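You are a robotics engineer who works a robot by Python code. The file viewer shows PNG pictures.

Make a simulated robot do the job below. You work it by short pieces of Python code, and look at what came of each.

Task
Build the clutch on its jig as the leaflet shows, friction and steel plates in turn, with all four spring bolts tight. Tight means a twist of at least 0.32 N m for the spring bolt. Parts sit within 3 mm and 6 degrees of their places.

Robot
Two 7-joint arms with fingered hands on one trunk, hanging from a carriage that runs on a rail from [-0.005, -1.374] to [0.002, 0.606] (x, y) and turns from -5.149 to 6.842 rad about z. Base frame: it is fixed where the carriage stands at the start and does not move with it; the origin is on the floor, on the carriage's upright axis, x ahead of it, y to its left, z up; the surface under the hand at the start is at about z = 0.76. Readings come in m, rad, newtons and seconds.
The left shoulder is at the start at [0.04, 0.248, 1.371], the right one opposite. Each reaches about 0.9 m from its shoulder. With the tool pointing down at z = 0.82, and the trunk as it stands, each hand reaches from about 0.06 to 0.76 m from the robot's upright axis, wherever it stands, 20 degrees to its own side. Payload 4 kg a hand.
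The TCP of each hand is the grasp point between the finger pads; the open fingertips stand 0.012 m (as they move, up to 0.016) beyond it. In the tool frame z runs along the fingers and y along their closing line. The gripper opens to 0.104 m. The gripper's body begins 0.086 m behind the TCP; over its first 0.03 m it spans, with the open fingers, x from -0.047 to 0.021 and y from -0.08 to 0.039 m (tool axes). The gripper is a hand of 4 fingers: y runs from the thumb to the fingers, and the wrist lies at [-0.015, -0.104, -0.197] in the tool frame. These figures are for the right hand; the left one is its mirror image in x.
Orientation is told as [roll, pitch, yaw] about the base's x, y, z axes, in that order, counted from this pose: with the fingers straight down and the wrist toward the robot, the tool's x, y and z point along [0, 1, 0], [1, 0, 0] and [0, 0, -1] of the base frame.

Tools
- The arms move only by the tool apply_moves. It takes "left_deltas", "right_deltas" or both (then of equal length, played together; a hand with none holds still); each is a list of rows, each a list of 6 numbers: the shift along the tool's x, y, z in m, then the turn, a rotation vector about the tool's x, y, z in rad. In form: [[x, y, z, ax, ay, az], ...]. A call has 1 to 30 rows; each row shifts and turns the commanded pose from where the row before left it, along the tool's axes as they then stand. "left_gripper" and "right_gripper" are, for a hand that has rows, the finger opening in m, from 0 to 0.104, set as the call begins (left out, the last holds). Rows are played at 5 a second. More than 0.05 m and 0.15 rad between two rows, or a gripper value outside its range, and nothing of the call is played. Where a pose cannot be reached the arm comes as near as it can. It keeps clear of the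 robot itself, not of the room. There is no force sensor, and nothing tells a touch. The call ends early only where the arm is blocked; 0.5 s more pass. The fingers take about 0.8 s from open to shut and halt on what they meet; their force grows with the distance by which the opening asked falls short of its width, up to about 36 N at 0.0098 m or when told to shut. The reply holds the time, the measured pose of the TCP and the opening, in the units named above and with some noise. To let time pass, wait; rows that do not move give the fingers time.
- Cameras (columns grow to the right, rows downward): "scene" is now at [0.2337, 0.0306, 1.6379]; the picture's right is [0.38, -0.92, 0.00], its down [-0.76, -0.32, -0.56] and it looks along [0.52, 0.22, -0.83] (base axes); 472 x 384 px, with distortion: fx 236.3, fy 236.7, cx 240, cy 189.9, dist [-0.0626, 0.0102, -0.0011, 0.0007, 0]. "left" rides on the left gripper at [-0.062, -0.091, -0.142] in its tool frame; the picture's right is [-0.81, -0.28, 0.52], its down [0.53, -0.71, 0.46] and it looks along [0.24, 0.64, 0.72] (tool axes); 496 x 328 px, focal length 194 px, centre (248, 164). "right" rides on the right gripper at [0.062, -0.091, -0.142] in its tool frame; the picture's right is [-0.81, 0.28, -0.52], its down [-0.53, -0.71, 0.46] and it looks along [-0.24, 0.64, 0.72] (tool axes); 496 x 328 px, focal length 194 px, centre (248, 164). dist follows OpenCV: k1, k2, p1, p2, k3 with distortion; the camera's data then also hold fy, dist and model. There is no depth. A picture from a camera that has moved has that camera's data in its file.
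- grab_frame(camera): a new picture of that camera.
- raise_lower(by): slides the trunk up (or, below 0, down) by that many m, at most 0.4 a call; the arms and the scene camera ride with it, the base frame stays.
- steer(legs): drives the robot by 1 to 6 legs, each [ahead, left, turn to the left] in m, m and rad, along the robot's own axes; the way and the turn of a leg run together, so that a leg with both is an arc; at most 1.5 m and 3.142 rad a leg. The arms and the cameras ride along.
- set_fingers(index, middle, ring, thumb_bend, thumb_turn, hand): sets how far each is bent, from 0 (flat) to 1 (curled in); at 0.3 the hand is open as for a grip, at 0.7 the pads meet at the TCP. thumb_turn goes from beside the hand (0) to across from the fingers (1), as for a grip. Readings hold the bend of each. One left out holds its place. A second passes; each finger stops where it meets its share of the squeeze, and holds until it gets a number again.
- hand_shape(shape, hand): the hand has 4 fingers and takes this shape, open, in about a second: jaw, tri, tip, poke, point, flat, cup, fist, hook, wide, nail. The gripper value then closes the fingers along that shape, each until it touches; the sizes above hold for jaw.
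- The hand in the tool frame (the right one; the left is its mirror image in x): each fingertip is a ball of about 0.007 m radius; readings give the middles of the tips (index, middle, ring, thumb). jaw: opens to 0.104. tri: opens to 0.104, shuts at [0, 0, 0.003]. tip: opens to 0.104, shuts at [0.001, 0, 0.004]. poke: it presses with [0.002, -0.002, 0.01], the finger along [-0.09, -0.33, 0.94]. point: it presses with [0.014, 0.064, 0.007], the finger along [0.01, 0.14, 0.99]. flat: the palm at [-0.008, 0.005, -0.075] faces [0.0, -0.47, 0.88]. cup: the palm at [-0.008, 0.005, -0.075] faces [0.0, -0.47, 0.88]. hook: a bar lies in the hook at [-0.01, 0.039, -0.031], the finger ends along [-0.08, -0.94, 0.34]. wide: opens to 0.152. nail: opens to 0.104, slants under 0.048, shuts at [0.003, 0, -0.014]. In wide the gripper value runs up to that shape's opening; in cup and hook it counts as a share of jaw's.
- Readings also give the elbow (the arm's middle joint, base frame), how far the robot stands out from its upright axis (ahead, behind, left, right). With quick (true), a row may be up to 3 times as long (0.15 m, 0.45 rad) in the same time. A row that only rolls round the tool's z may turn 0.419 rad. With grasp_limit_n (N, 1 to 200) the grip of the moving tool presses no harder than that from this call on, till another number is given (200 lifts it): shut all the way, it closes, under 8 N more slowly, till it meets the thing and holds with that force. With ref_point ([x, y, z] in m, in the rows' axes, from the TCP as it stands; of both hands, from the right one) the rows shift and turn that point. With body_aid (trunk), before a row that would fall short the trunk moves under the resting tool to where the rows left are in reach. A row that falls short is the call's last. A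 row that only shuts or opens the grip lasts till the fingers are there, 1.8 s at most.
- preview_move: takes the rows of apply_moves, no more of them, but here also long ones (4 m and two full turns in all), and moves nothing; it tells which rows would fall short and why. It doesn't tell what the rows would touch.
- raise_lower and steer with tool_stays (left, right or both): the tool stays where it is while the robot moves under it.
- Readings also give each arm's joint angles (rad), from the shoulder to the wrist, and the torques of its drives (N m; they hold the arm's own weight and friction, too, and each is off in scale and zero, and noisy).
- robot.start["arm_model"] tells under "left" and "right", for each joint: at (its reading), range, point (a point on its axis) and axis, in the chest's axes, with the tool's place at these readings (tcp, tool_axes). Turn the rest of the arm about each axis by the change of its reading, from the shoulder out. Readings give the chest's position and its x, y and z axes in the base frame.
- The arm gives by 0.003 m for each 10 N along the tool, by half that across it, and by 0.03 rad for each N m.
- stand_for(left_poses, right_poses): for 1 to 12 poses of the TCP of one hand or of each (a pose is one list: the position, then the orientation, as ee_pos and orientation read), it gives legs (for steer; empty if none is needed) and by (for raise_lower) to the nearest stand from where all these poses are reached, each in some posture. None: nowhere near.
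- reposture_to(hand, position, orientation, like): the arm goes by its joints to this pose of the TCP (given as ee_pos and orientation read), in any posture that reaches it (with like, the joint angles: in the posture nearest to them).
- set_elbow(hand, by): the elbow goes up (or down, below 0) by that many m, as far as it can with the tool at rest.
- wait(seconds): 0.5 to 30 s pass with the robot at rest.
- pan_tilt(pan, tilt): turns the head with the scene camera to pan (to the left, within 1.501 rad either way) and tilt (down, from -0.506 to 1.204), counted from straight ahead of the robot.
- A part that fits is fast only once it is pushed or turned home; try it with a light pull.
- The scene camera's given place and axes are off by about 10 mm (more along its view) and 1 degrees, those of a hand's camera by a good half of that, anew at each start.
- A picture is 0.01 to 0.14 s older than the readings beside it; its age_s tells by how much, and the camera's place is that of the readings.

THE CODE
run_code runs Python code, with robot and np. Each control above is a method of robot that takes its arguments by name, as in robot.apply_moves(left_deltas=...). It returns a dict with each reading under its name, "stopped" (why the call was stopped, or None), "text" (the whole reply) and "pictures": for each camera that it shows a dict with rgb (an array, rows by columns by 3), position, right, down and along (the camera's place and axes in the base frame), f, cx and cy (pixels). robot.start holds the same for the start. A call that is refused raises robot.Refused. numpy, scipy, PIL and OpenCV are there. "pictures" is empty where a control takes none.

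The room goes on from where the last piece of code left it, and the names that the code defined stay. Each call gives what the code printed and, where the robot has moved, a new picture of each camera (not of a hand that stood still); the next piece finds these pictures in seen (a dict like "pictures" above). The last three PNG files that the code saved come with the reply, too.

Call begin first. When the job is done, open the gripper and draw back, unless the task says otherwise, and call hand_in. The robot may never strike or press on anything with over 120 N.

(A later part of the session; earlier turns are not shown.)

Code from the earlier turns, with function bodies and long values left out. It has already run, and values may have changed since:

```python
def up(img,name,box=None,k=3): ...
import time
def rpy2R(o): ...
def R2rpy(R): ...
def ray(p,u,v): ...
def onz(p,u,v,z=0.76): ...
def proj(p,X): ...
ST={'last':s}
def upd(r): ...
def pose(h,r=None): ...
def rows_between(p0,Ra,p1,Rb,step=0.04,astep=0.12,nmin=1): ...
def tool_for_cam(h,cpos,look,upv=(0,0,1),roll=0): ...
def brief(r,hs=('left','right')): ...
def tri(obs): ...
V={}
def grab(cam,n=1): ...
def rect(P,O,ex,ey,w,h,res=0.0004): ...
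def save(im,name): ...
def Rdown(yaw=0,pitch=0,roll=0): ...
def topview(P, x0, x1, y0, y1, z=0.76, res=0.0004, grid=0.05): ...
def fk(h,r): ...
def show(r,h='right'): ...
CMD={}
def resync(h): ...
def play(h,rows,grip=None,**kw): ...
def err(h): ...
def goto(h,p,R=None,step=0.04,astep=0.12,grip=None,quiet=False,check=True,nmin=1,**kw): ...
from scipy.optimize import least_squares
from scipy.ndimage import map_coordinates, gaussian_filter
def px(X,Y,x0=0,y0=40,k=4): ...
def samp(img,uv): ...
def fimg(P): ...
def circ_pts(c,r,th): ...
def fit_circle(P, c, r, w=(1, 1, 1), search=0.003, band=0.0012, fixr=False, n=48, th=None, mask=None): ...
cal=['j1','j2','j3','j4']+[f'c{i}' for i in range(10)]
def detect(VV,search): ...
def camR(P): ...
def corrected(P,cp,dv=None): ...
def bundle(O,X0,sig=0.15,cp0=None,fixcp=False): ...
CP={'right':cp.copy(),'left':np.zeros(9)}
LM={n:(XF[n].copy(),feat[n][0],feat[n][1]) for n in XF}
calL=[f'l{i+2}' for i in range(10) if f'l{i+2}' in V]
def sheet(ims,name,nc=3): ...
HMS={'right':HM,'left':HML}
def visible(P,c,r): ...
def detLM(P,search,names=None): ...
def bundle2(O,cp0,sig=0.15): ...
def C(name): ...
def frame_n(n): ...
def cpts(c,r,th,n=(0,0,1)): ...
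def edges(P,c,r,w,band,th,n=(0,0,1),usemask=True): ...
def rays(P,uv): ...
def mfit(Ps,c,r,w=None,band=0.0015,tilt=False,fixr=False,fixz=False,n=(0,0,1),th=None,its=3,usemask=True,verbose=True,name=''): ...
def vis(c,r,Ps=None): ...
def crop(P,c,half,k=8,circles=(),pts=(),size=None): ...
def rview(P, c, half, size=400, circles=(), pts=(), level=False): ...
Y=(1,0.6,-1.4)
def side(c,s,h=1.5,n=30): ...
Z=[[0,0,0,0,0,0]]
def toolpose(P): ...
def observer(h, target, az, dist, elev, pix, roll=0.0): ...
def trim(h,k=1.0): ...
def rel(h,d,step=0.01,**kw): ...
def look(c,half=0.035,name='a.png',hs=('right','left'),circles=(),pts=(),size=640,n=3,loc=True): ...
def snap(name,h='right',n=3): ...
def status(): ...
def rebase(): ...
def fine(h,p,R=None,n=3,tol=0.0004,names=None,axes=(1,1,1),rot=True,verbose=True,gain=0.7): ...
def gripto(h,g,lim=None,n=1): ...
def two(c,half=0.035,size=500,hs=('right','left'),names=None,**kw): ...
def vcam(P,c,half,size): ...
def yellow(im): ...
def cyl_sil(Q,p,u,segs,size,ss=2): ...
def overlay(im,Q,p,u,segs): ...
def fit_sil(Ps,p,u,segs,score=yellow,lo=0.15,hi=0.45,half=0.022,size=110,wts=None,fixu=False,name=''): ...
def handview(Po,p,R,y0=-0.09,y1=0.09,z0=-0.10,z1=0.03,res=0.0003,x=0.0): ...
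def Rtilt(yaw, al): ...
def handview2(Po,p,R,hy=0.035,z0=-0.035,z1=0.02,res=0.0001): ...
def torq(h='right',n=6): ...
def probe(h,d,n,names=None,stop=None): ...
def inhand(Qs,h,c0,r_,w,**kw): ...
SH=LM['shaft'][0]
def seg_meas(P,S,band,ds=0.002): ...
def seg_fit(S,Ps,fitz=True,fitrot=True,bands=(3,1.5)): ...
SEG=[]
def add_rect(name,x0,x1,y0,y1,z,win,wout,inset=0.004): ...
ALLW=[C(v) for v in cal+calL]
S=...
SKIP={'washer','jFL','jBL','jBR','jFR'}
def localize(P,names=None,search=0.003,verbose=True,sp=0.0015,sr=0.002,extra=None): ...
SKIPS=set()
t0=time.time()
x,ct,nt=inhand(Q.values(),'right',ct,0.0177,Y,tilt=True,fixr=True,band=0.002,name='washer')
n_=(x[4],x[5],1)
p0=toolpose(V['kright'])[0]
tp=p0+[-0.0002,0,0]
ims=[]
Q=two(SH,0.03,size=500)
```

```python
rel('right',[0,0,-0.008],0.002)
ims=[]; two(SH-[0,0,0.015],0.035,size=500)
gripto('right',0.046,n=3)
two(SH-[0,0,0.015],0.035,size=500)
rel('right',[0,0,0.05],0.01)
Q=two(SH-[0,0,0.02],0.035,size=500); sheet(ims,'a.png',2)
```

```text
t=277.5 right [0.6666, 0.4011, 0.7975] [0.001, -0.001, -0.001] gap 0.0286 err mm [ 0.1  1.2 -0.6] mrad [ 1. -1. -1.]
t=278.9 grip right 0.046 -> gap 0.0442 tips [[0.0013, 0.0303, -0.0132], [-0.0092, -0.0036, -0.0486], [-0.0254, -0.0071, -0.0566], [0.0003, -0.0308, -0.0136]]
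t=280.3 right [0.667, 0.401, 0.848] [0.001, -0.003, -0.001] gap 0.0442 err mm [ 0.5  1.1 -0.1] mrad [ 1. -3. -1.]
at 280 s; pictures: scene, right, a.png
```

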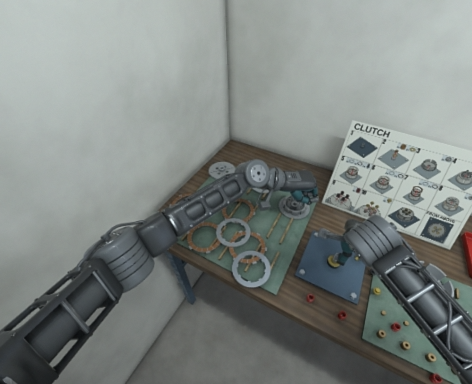

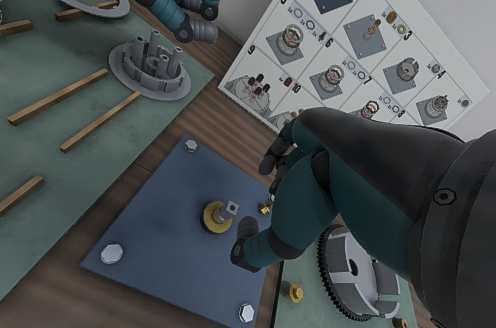

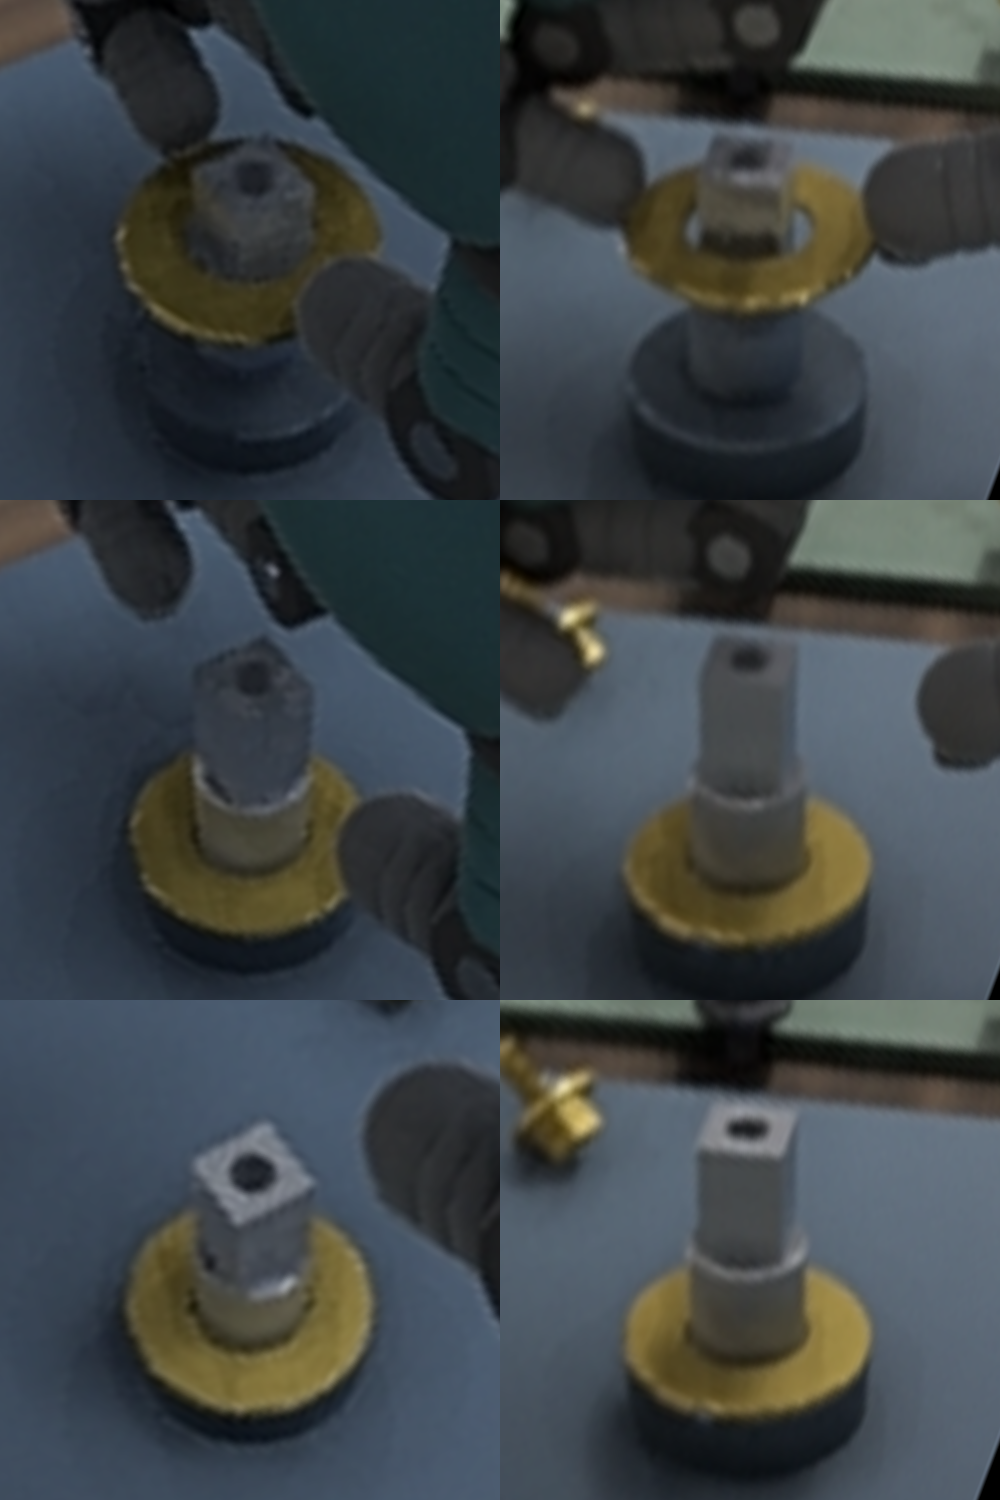

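```python
from scipy.optimize import minimize
BOLT=[(-0.0015,0,0.0096),(-0.0084,-0.0015,0.0055),(0,0.0138,0.0029)]
def fit_sil(Ps,p,u,segs,score=yellow,lo=0.2,hi=0.55,half=0.022,size=88,wts=None,par=None,npar=5,name='',over=False):
    p=np.array(p,float); u=np.array(u,float)/np.linalg.norm(u)
    Qs=[vcam(P,p,half,size) for P in Ps]
    Ms=[np.clip((score(rview(P,p,half,size))-lo)/(hi-lo),0,1) for P in Ps]
    a=np.cross(u,[0.3,0.5,0.81]); a/=np.linalg.norm(a); b=np.cross(u,a)
    def un(x):
        if par: return par(x)
        v=u+(x[3]*a+x[4]*b)*0.1; return p+x[:3]*0.001,v/np.linalg.norm(v)
    x=np.zeros(npar)
    for sg,st in ((3,2.0),(1.2,0.7),(1.2,0.3)):
        def cost(x):
            pp,uu=un(x); c=0
            for i,(Q,M) in enumerate(zip(Qs,Ms)):
                D=cyl_sil(Q,pp,uu,segs,size)-M
                if over: D=np.where(D>0,D*0.5,D)
                c+=(gaussian_filter(D*(1 if wts is None else wts[i]),sg)**2).sum()
            return c
        so=minimize(cost,x,method='Nelder-Mead',options=dict(initial_simplex=np.vstack([x,x+st*np.eye(npar)]),xatol=0.02,fatol=0.01,maxfev=400)); x=so.x
    pp,uu=un(x); print(name,'p',pp.round(4),'u',uu.round(3),'from down deg',np.degrees(np.arccos(-uu[2])).round(1),'az',np.degrees(np.arctan2(uu[1],uu[0])).round(1),'cost',round(so.fun,1))
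    return pp,uu
def showfit(Ps,p,u,segs,half=0.022,size=450): return [overlay(rview(P,p,half,size),vcam(P,p,half,size),p,u,segs) for P in Ps]
BV=[]
upd(robot.hand_shape(shape='tip',hand='right')); play('right',Z,grip=0.018,grasp_limit_n=200)
for p,R in (([0.69,0.29,0.85],Rdown(-0.2)),([0.755,0.31,0.85],Rdown(0.9))):
    goto('right',p,R); BV.append(localize(snap('t','right',3)))
BV.append(localize(snap('t','left',3)))
pb,ub=fit_sil(BV,[0.7135,0.342,0.776],[0.72,-0.39,0.57],BOLT)
sheet(showfit(BV,pb,ub,BOLT),'a.png')
```

```text
t=284.4 right [0.6894, 0.2891, 0.8511] [0.0, 0.004, -0.2] gap 0.0154 err mm [-0.6 -0.9  1.1] mrad [1. 4. 0.]
loc right ['shaft'] 22 dv [ 0.3  0.1 -0.2  0.3 -0.3  1.6] sd [0.11 0.05 0.08 0.39 1.   0.42] med res 0.28
t=287.0 right [0.7545, 0.3091, 0.85] [0.001, 0.006, 0.902] gap 0.0154 err mm [-0.5 -0.9 -0. ] mrad [-4.  5.  2.]
loc right ['shaft'] 29 dv [ 0.   1.6 -0.2  0.8  2.1 -0.1] sd [0.1  0.07 0.13 0.7  0.81 0.35] med res 0.33
loc left ['shaft'] 18 dv [-1.2 -1.4  2.4  1.5 -3.8  1.2] sd [0.19 0.16 0.24 0.63 0.96 0.72] med res 0.36
 p [0.7124 0.342  0.7776] u [ 0.823 -0.357  0.442] from down deg 116.2 az -23.4 cost 489.7
at 287 s; pictures: scene, right, a.png
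```

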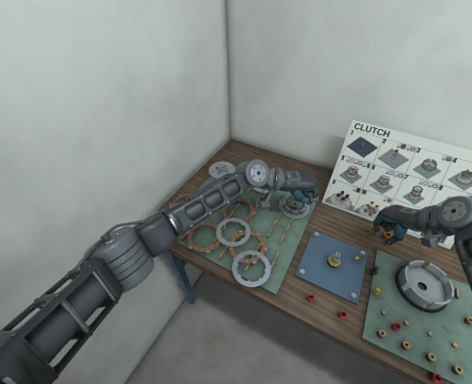

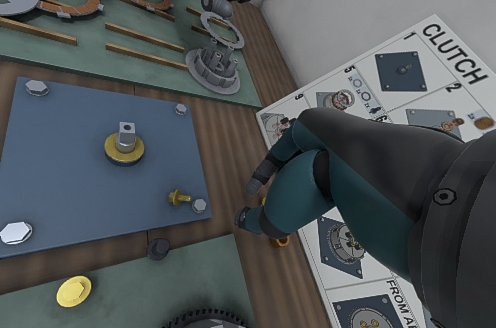

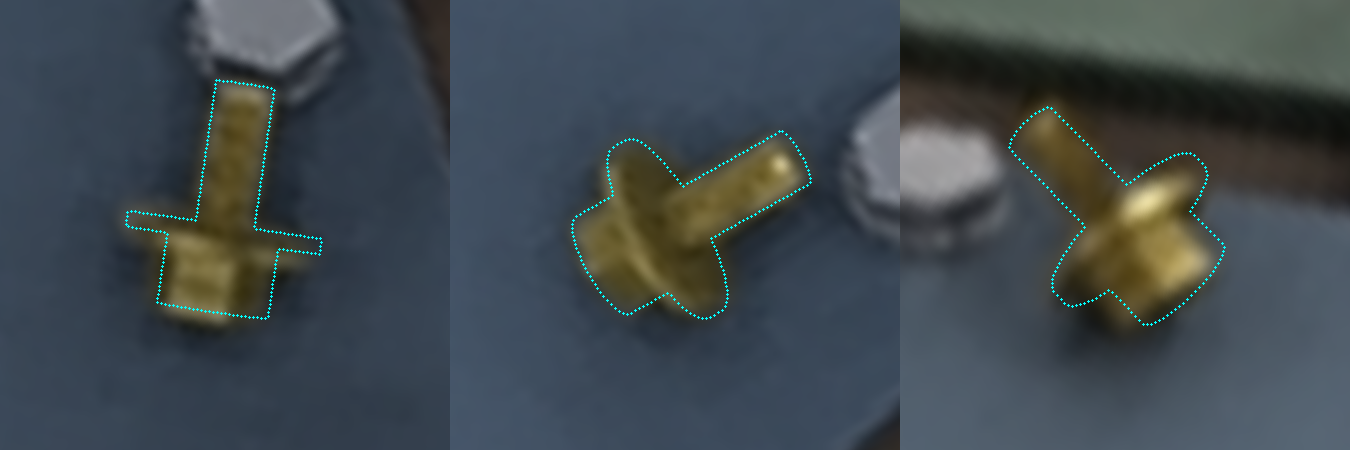

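```python
az=np.radians(-24); hz=np.array([np.cos(az),np.sin(az),0]); el=np.radians(33)
pb=np.array([0.7130,0.3418,0.7766]); ub=hz*np.cos(el)+[0,0,np.sin(el)]
dn=hz*np.sin(el)-np.array([0,0,np.cos(el)])
pin=pb+0.0095*ub+0.0008*dn
R=Rdown(az+np.pi/2); tp=pin-R@np.array([0.0005,0,0.004])
goto('right',tp+[0,0,0.05],R); trim('right',0.5)
goto('right',tp+[0,0,0.02],R,step=0.01)
fine('right',tp+[0,0,0.02],R,n=2)
rel('right',[0,0,-0.02],0.004)
fine('right',tp,R,n=3)
p,Rr=toolpose(V['tright']); tips=np.array(ST['last']['right_fingertips']); print(tips[[0,3]])
ims=[]; two(pin,0.035,size=600,pts=[p+Rr@tips[0],p+Rr@tips[3],pin]); sheet(ims,'a.png',2)
```

```text
t=288.3 right [0.7214, 0.3384, 0.8338] [0.004, -0.001, 1.155] gap 0.0154 err mm [ 0.3  0.2 -1.3] mrad [3. 3. 3.]
t=289.3 right [0.7202, 0.3389, 0.8056] [0.006, 0.0, 1.155] gap 0.0154 err mm [-0.9  0.7  0.5] mrad [2. 5. 3.]
fine right [ 1.6 -2.1 -0.7] [-3. -6. -3.] lm10 -> [ 0.4 -0.2  0.2] [-4. -6. -2.] lm10 -> [0.3 0.7 0.2] [-3. -5. -3.] lm10
t=291.8 right [0.7227, 0.3372, 0.7851] [0.006, 0.0, 1.155] gap 0.0154 err mm [0.1 0.6 0.3] mrad [2. 5. 3.]
fine right [-0.4 -0.1  0.3] [-4. -6. -3.] lm9 -> [-0.3  0.1  0. ] [ 1. -2. -4.] lm9
[[ 0.      0.016   0.0038]
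 [ 0.0002 -0.0178  0.0037]]
at 292 s; pictures: scene, right, a.png
```

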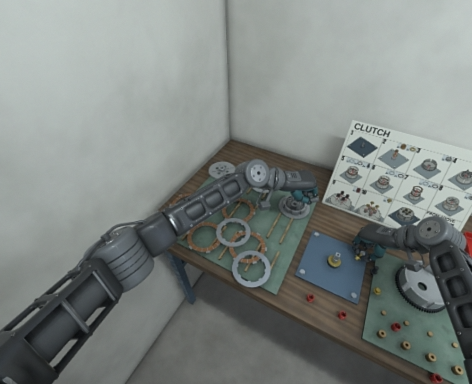

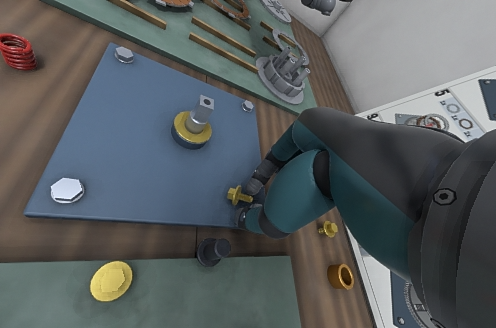

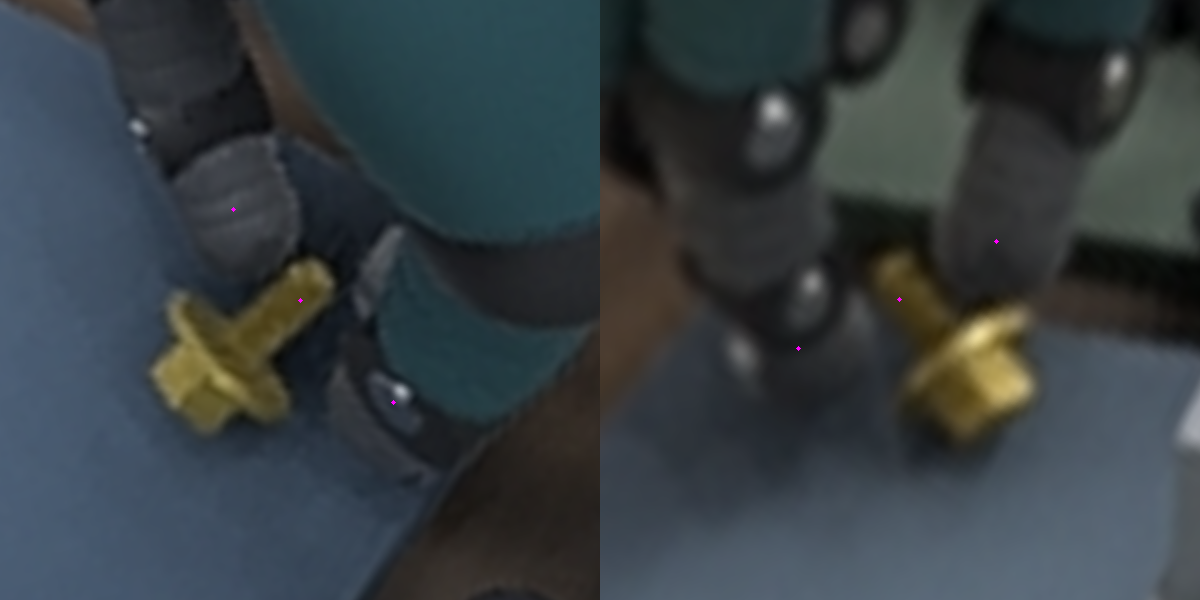

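```python
ims=[]
for i in range(3):
    gripto('right',0.0,2,n=2); two(pin,0.025,size=400)
sheet(ims,'a.png',2)
```

```text
t=293.4 grip right 0.0 -> gap 0.0019 tips [[0.0017, 0.0068, 0.0038], [-0.0084, -0.0048, -0.0505], [-0.0247, -0.0079, -0.0583], [-0.0005, -0.0103, 0.0031]]
t=293.9 grip right 0.0 -> gap 0.0013 tips [[0.0006, 0.0067, 0.0048], [-0.0084, -0.0048, -0.0505], [-0.0247, -0.0079, -0.0583], [-0.0005, -0.0103, 0.0031]]
t=294.4 grip right 0.0 -> gap 0.0013 tips [[0.0006, 0.0067, 0.0048], [-0.0084, -0.0048, -0.0505], [-0.0247, -0.0079, -0.0583], [-0.0005, -0.0103, 0.0031]]
at 294 s; pictures: scene, right, a.png
```

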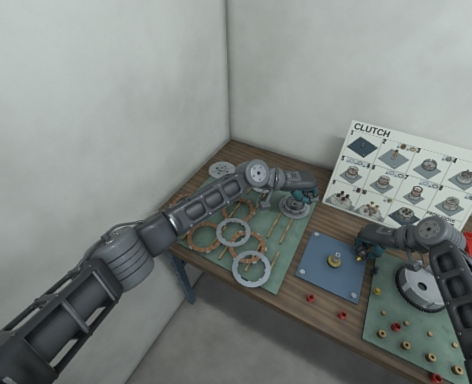

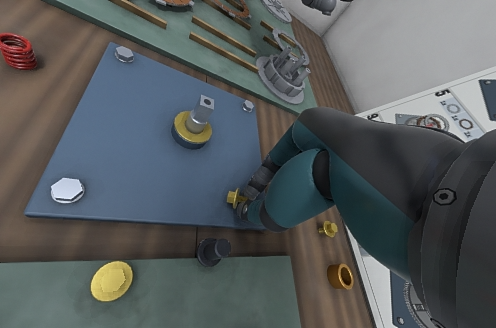

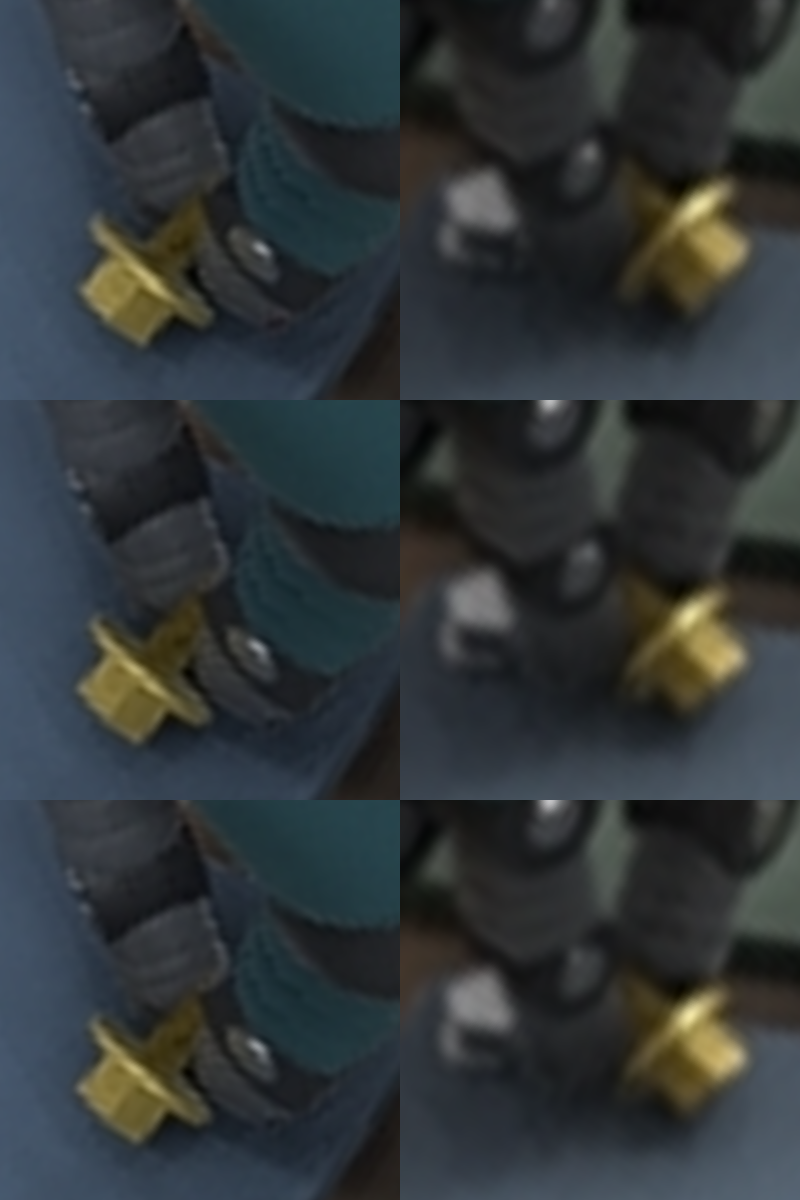

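```python
rel('right',[0,0,0.012],0.004)
ims=[]; two(pin+[0,0,0.012],0.025,size=400)
upd(robot.wait(seconds=4)); Q=two(pin+[0,0,0.012],0.025,size=400); print(ST['last']['right_finger_gap'])
sheet(ims,'a.png',2)
```

```text
t=295.4 right [0.7228, 0.3366, 0.7957] [-0.002, 0.005, 1.155] gap 0.0013 err mm [ 0.5  0.1 -1.3] mrad [-3.  4.  5.]
0.0013
at 299 s; pictures: scene, right, a.png
```

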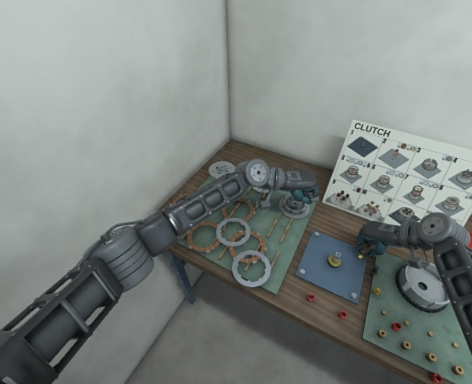

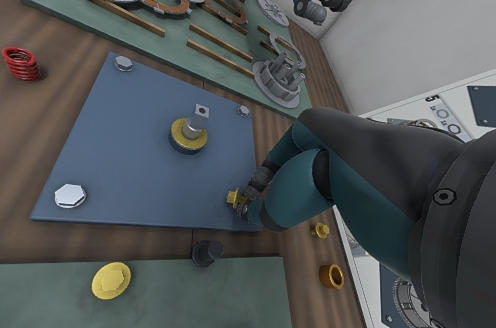

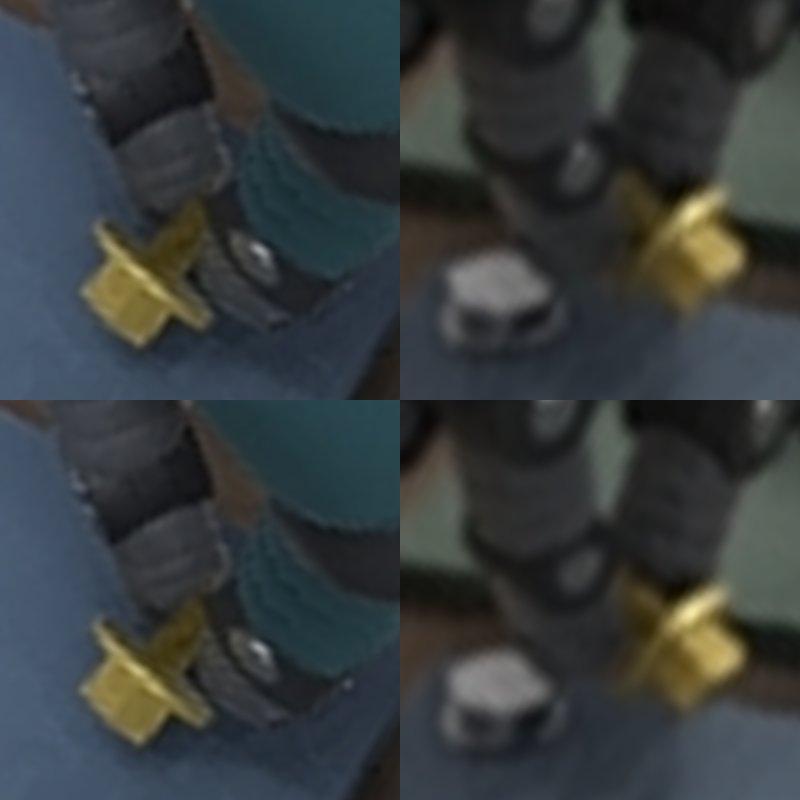

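```python
p,Rr=toolpose(V['kright'])
pb,ub=fit_sil(list(Q.values()),pb+[0,0,0.012],ub,BOLT,over=True)
sheet(showfit(list(Q.values()),pb,ub,BOLT),'a.png',2)
bt,but=Rr.T@(pb-p),Rr.T@ub; print(bt*1000,but)
RR=Rtilt(0.35,np.radians(-75)); HO=np.array([0.64,0.38,0.90])
print('u',RR@but)
rel('right',[0,0,0.08],0.015)
uz=RR@but; yl=np.cross(uz,RR[:,1]); yl/=np.linalg.norm(yl); yl*=np.sign(yl[2]); RLh=np.stack([np.cross(yl,uz),yl,uz],1); print(R2rpy(RLh))
print(robot.preview_move(right_deltas=rows_between(*CMD['right'],HO,RR))['text'])
print(robot.preview_move(left_deltas=rows_between(*CMD['left'],HO-0.08*uz,RLh))['text'])
```

```text
p [0.7108 0.3383 0.7904] u [ 0.878 -0.304  0.369] from down deg 111.7 az -19.1 cost 112.3
[10.04140694 -3.72136261  6.23584966] [-0.92647862  0.07422459 -0.36895538]
u [ 0.27415125 -0.53457799 -0.79941695]
t=301.0 right [0.7212, 0.3369, 0.8771] [-0.002, 0.005, 1.155] gap 0.0013 err mm [-1.1  0.4  0.1] mrad [-3.  4.  5.]
[ 0.07429291 -0.64078251 -1.22079633]
every row is in reach
right fingertips at the last pose, as now bent (base frame): [[0.645, 0.388, 0.899], [0.654, 0.332, 0.904], [0.655, 0.319, 0.891], [0.63, 0.38, 0.899]]
every row is in reach
left fingertips at the last pose, as now bent (base frame): [[0.595, 0.455, 1.005], [0.609, 0.463, 1.005], [0.621, 0.472, 1.008], [0.599, 0.412, 0.987]]
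at 301 s; pictures: scene, right, a.png
```

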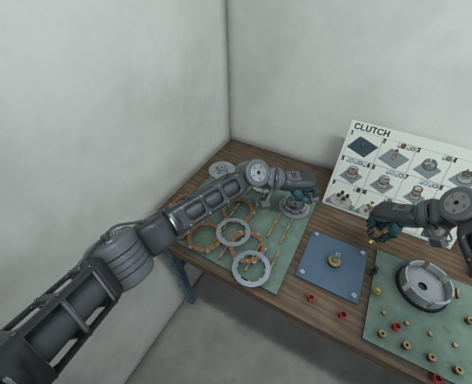

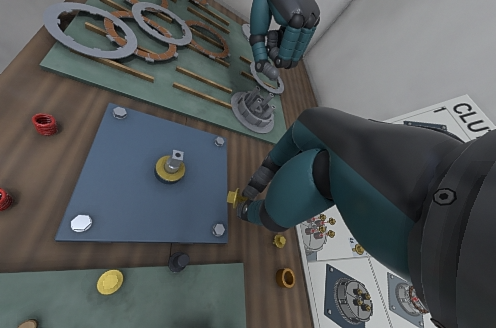

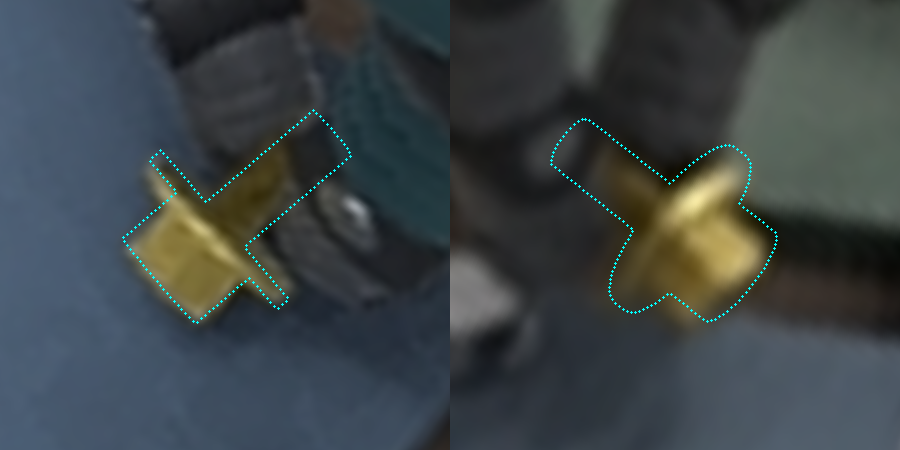

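```python
but=np.array([-0.87,0.05,-0.49]); but/=np.linalg.norm(but)
upd(robot.hand_shape(shape='nail',hand='left')); play('left',Z,grip=0.032)
goto('right',HO,RR,step=0.02,astep=0.08); trim('right',0.7)
def Rleft(uz,RR):
    yl=np.cross(uz,RR[:,1]); yl/=np.linalg.norm(yl); yl*=np.sign(yl[2]); return np.stack([np.cross(yl,uz),yl,uz],1)
uz=RR@but; pb=HO+RR@bt; RLh=Rleft(uz,RR)
NOTCH={'left':np.array([-0.0018,-0.0005,-0.0075]),'right':np.array([0.0018,-0.0005,-0.0075])}
goto('left',pb-0.12*uz-RLh@NOTCH['left'],RLh); goto('left',pb-0.06*uz-RLh@NOTCH['left'],RLh,step=0.015); trim('left',0.7); status()
Q={h:localize(snap('k'+h,h,3)) for h in ('right','left')}
pb2,ub2=fit_sil(list(Q.values()),pb,uz,BOLT,over=True)
sheet(showfit(list(Q.values()),pb2,ub2,BOLT,0.03,600),'a.png',2)
```

```text
t=307.9 right [0.6397, 0.3795, 0.9015] [1.309, 0.001, 0.351] gap 0.0013 err mm [-0.3 -0.5  1.5] mrad [-0.  1.  1.]
t=309.6 left [0.602, 0.4616, 0.986] [0.051, -0.776, -1.219] gap 0.0321 err mm [-1.1  2.5 -2.8] mrad [-1. -1.  2.]
t=310.9 left [0.6209, 0.4222, 0.9433] [0.047, -0.778, -1.218] gap 0.0321 err mm [ 0.6  1.5 -2.7] mrad [-4.  1.  1.]
robot [0.0007, 0.4471, 0.004] chest [0.0015, 0.4494, 1.1182] out [0.709, 0.094, 0.47, 0.46] elbows [0.2789, 0.836, 0.9415] [0.2703, 0.0677, 0.9232] stopped None
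loc right [] 5 dv [ 0.7 -0.7  2.8 -0.1  0.8  3. ] sd [0.26 0.4  0.84 1.97 1.93 1.3 ] med res 0.38
loc left ['hold2', 'hold4', 'peg1', 'peg2', 'peg3', 'shaft'] 14 dv [-1.8 -0.5  0.8  2.  -0.7 -1.2] sd [0.17 0.17 0.2  0.65 0.78 0.66] med res 0.22
 p [0.6336 0.3886 0.9078] u [ 0.355 -0.575 -0.738] from down deg 42.5 az -58.3 cost 118.3
at 311 s; pictures: scene, right, left, a.png
```

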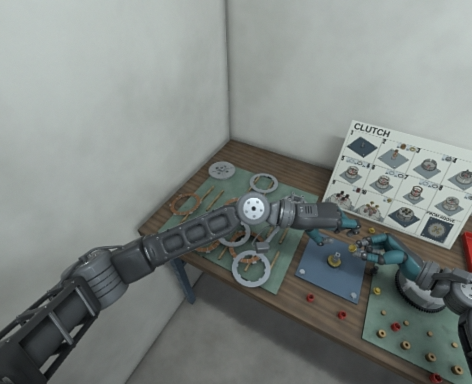

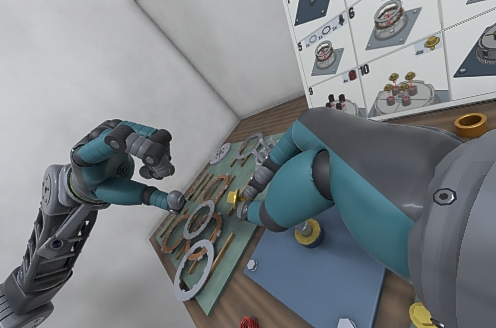

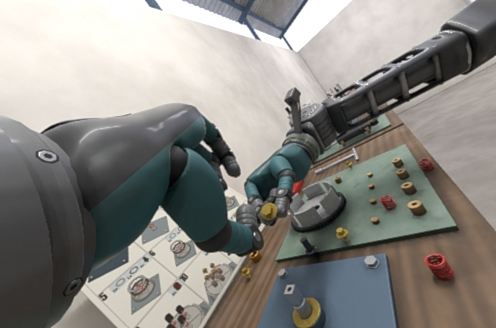

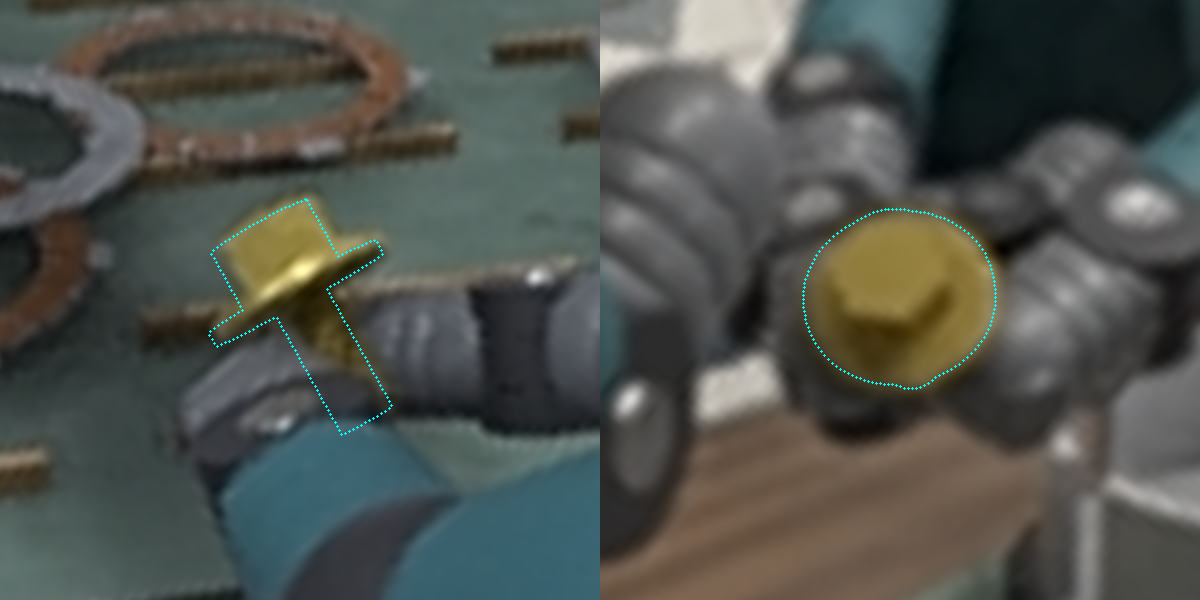

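```python
pb=pb2; uz=ub2+uz; uz/=np.linalg.norm(uz); uz=(uz+ub2)/np.linalg.norm(uz+ub2); RLh=Rleft(uz,RR)
fcen=pb-0.00075*uz
dvl_=V['kleft']['dv'][:3]
tpl=fcen-RLh@NOTCH['left']
goto('left',tpl-0.016*uz-dvl_,RLh,step=0.01,astep=0.03,check=True)
fine('left',tpl-0.016*uz,RLh,n=3)
def tipsW(h,P):
    p,Rr=toolpose(P); t=np.array(ST['last'][h+'_fingertips']); return [p+Rr@t[0],p+Rr@t[3]]
Q={h:localize(snap('k'+h,h,3)) for h in ('right','left')}
p,Rr=toolpose(V['kleft'])
pb3,ub3=fit_sil(list(Q.values()),pb,uz,BOLT,over=True); print('bolt in left tool',(Rr.T@(pb3-p)*1000).round(1),(Rr.T@ub3).round(2))
save(np.hstack([rview(P,pb,0.04,700,pts=tipsW('left',V['kleft'])+[p+Rr@NOTCH['left'],fcen]) for P in Q.values()]),'a.png')
```

```text
t=312.3 left [0.6323, 0.3944, 0.9142] [0.117, -0.739, -1.225] gap 0.0321 err mm [-1.7 -0.5 -0.1] mrad [ 3. -0. -3.]
fine left [ 0.9  0.1 -1.1] [-4.  0.  5.] lm11 -> [ 0.8  0.7 -0.3] [-5.  1.  5.] lm9 -> [-0.2  0.7  0.3] [-4.  1.  4.] lm11 -> [-0.1  0.4  0. ] [-4.  1.  5.] lm12
loc right [] 5 dv [ 0.8 -0.   2.4  0.   0.7  2. ] sd [0.26 0.38 0.8  1.97 1.93 1.28] med res 0.37
loc left ['hold2', 'hold3', 'hold4', 'peg1', 'peg2', 'shaft'] 15 dv [-1.7  0.2  0.9  2.5  0.3  0.3] sd [0.12 0.12 0.14 0.57 0.65 0.47] med res 0.24
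 p [0.6336 0.3885 0.9077] u [ 0.397 -0.56  -0.727] from down deg 43.4 az -54.6 cost 125.9
bolt in left tool [-1.8 -0.8  9.1] [ 0.07 -0.    1.  ]
at 314 s; pictures: scene, left, a.png
```

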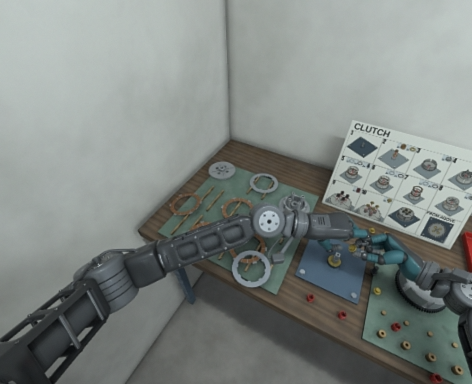

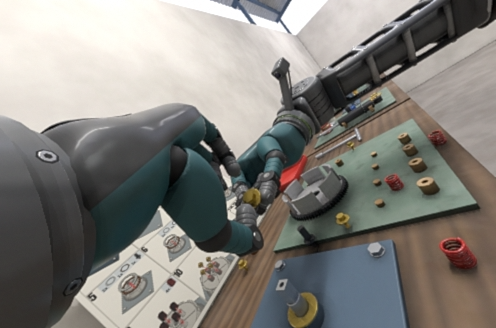

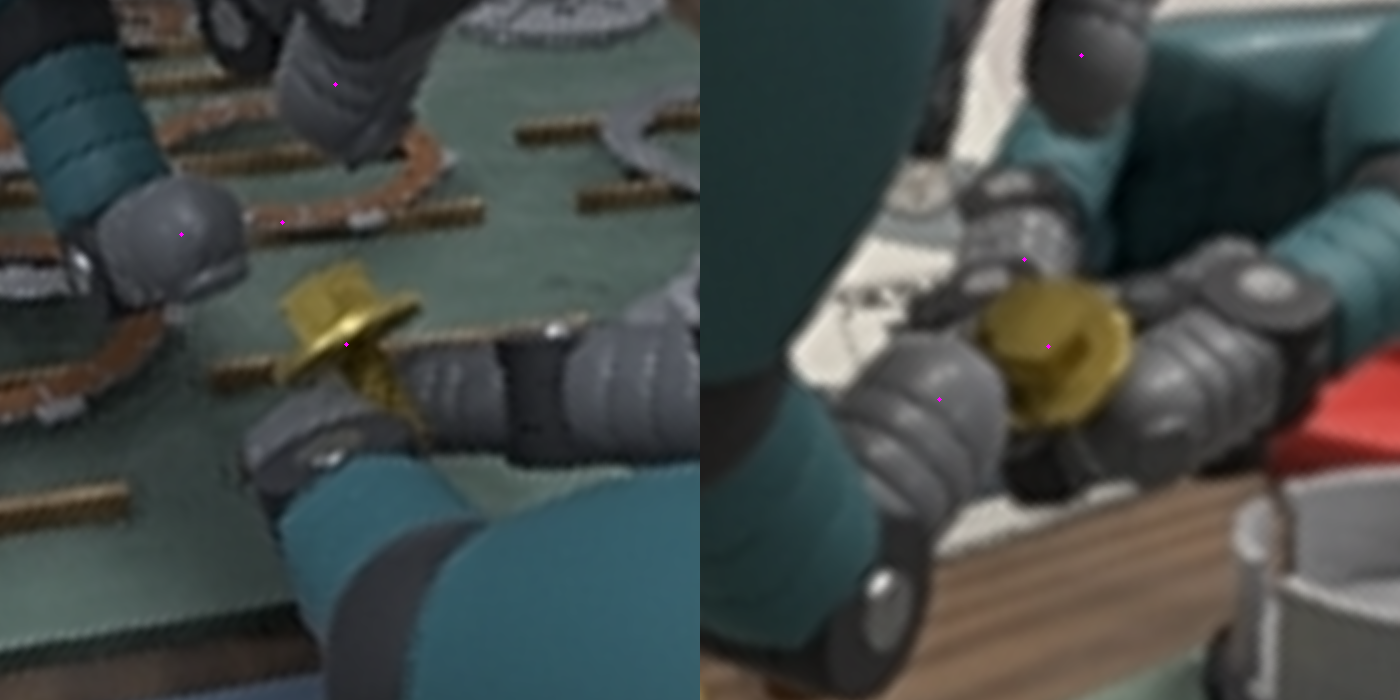

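```python
rel('left',0.0165*uz,0.004)
fine('left',tpl+0.0005*uz,RLh,n=3)
Q={h:localize(snap('k'+h,h,3),verbose=False) for h in ('right','left')}
p,Rr=toolpose(V['kleft'])
pb3,ub3=fit_sil(list(Q.values()),pb,uz,BOLT,over=True); print('bolt in left tool',(Rr.T@(pb3-p)*1000).round(1),(Rr.T@ub3).round(2))
save(np.hstack([rview(P,pb,0.035,700,pts=tipsW('left',V['kleft'])+[p+Rr@NOTCH['left'],fcen]) for P in Q.values()]),'a.png'); print(ST['last']['left_fingertips'])
```

```text
t=314.9 left [0.6399, 0.3854, 0.9018] [0.117, -0.739, -1.227] gap 0.0321 err mm [-0.8 -0.9  0.3] mrad [ 3. -0. -5.]
fine left [ 0.5 -0.  -0.3] [-5.  1.  5.] lm11 -> [-0.1 -0.3  0.2] [-4.  2.  4.] lm8
 p [0.6338 0.3889 0.9074] u [ 0.485 -0.56  -0.671] from down deg 47.8 az -49.1 cost 98.8
bolt in left tool [-1.7 -0.8 -7.1] [0.15 0.06 0.99]
[[-0.002, 0.0229, -0.0145], [0.0095, -0.0037, -0.0472], [0.0242, -0.0075, -0.0554], [-0.0025, -0.0235, -0.0152]]
at 315 s; pictures: scene, left, a.png
```

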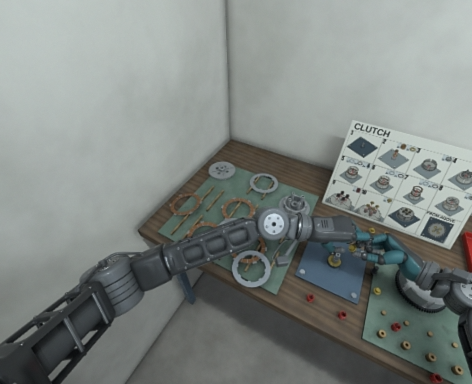

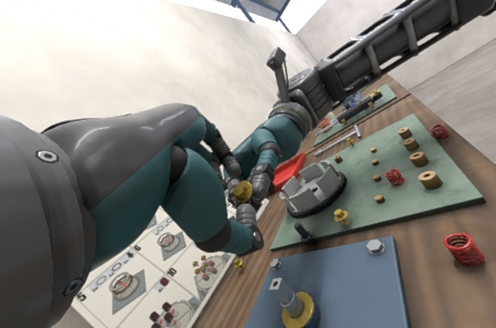

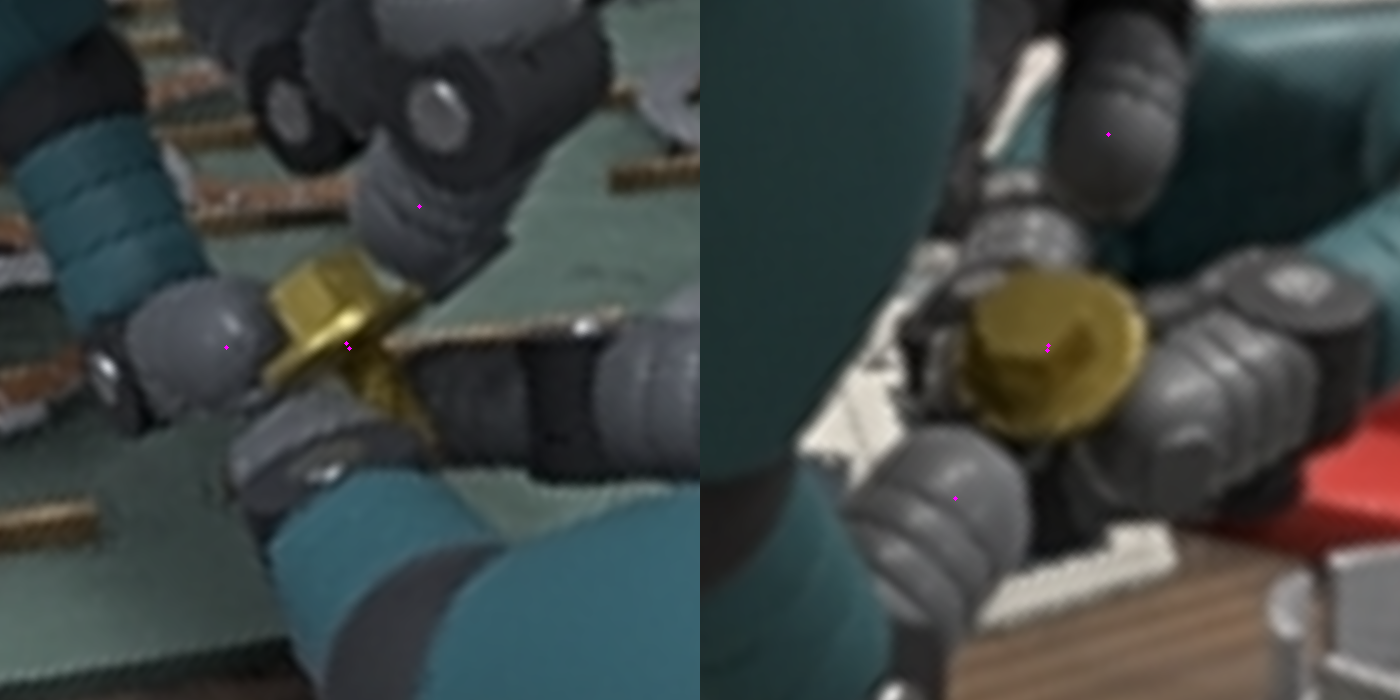

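```python
rel('left',0.001*uz,quiet=True)
gripto('left',0.0,4,n=6)
ims=[]; Q=two(pb,0.03,size=600); gripto('left',0.0,4,n=4); Q=two(pb,0.03,size=600); sheet(ims,'a.png',2)
print(ST['last']['right_finger_gap'])
```

```text
t=318.4 grip left 0.0 -> gap 0.0116 tips [[-0.0032, 0.0105, -0.014], [0.0079, -0.0043, -0.0534], [0.025, -0.0057, -0.0623], [-0.0038, -0.0135, -0.0162]]
t=319.3 grip left 0.0 -> gap 0.0116 tips [[-0.0032, 0.0105, -0.014], [0.0079, -0.0043, -0.0534], [0.025, -0.0057, -0.0623], [-0.0038, -0.0135, -0.0162]]
0.0015
at 319 s; pictures: scene, left, a.png
```

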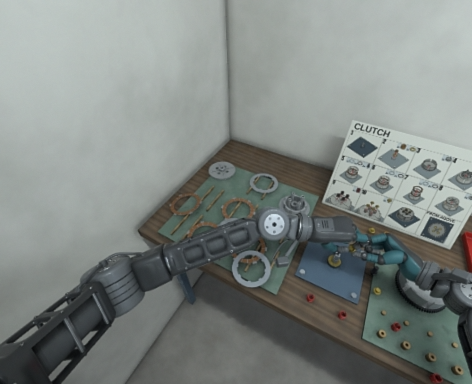

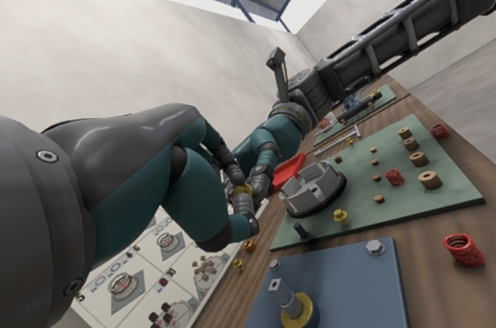

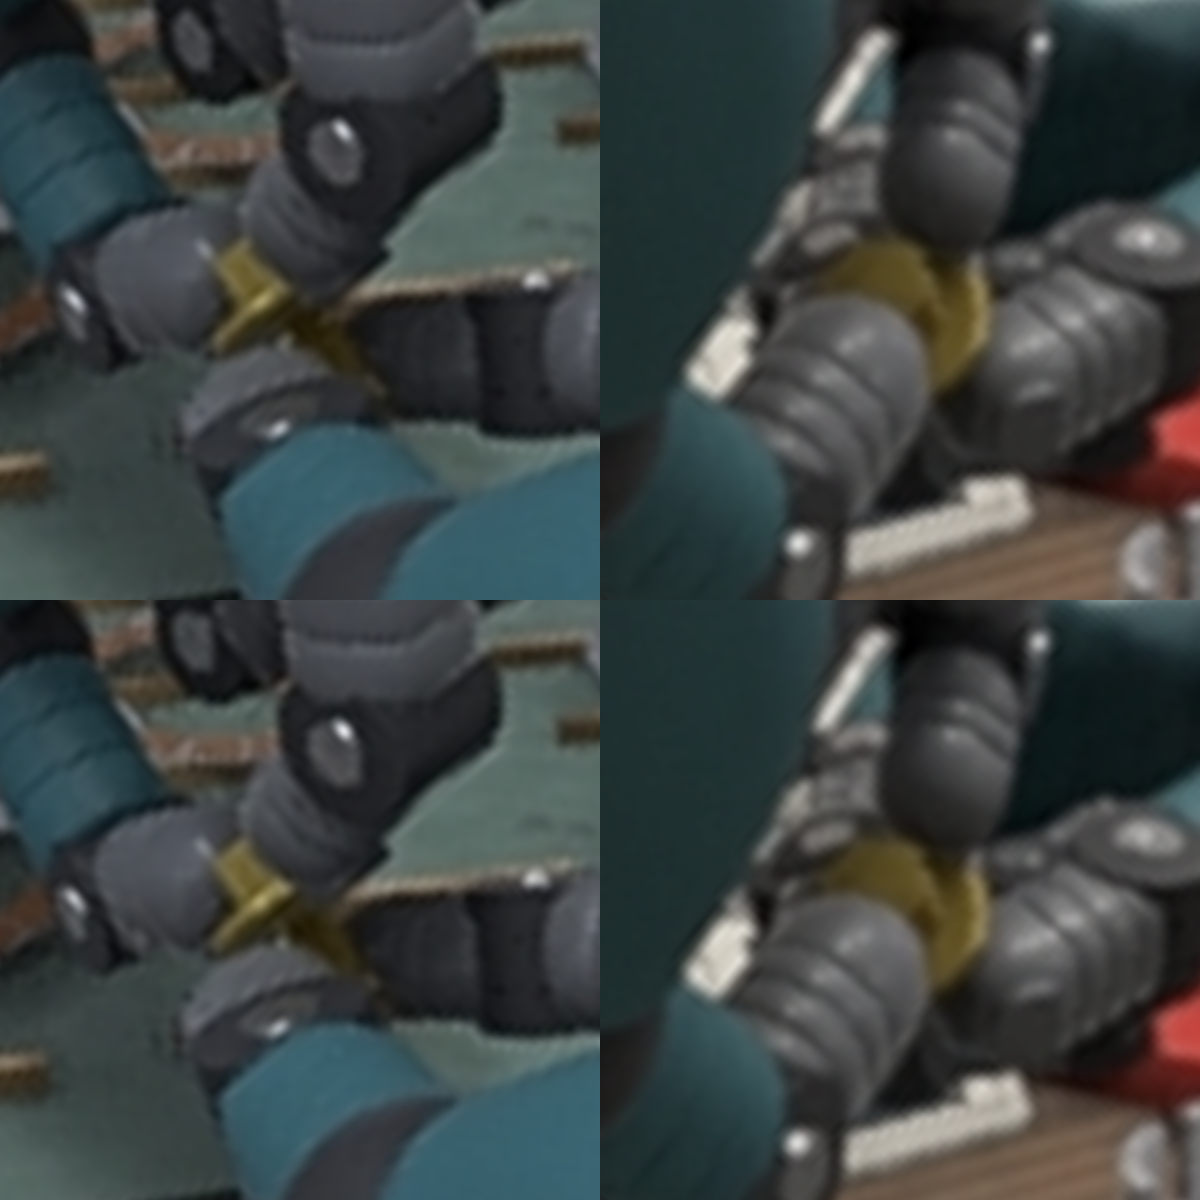

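```python
gripto('right',0.022,n=3)
ims=[]; Q=two(pb,0.03,size=500); print(ST['last']['left_finger_gap'],ST['last']['left_fingertips'])
d=uz*0.02-RR[:,2]*0.02
rel('right',d,0.006)
Q=two(pb,0.03,size=500); sheet(ims,'a.png',2); print(ST['last']['left_finger_gap'])
```

```text
t=320.7 grip right 0.022 -> gap 0.0232 tips [[0.0006, 0.0183, 0.004], [-0.0074, -0.004, -0.0477], [-0.0246, -0.0073, -0.0555], [-0.0017, -0.0191, 0.0034]]
0.0094 [[-0.0035, 0.0112, -0.0132], [0.0084, -0.0029, -0.0546], [0.0254, -0.0063, -0.0631], [-0.0028, -0.0145, -0.015]]
t=322.4 right [0.6533, 0.3501, 0.8919] [1.309, 0.0, 0.35] gap 0.0232 err mm [0.1 0.4 0.3] mrad [ 0. -1. -1.]
0.0094
at 322 s; pictures: scene, right, a.png
```

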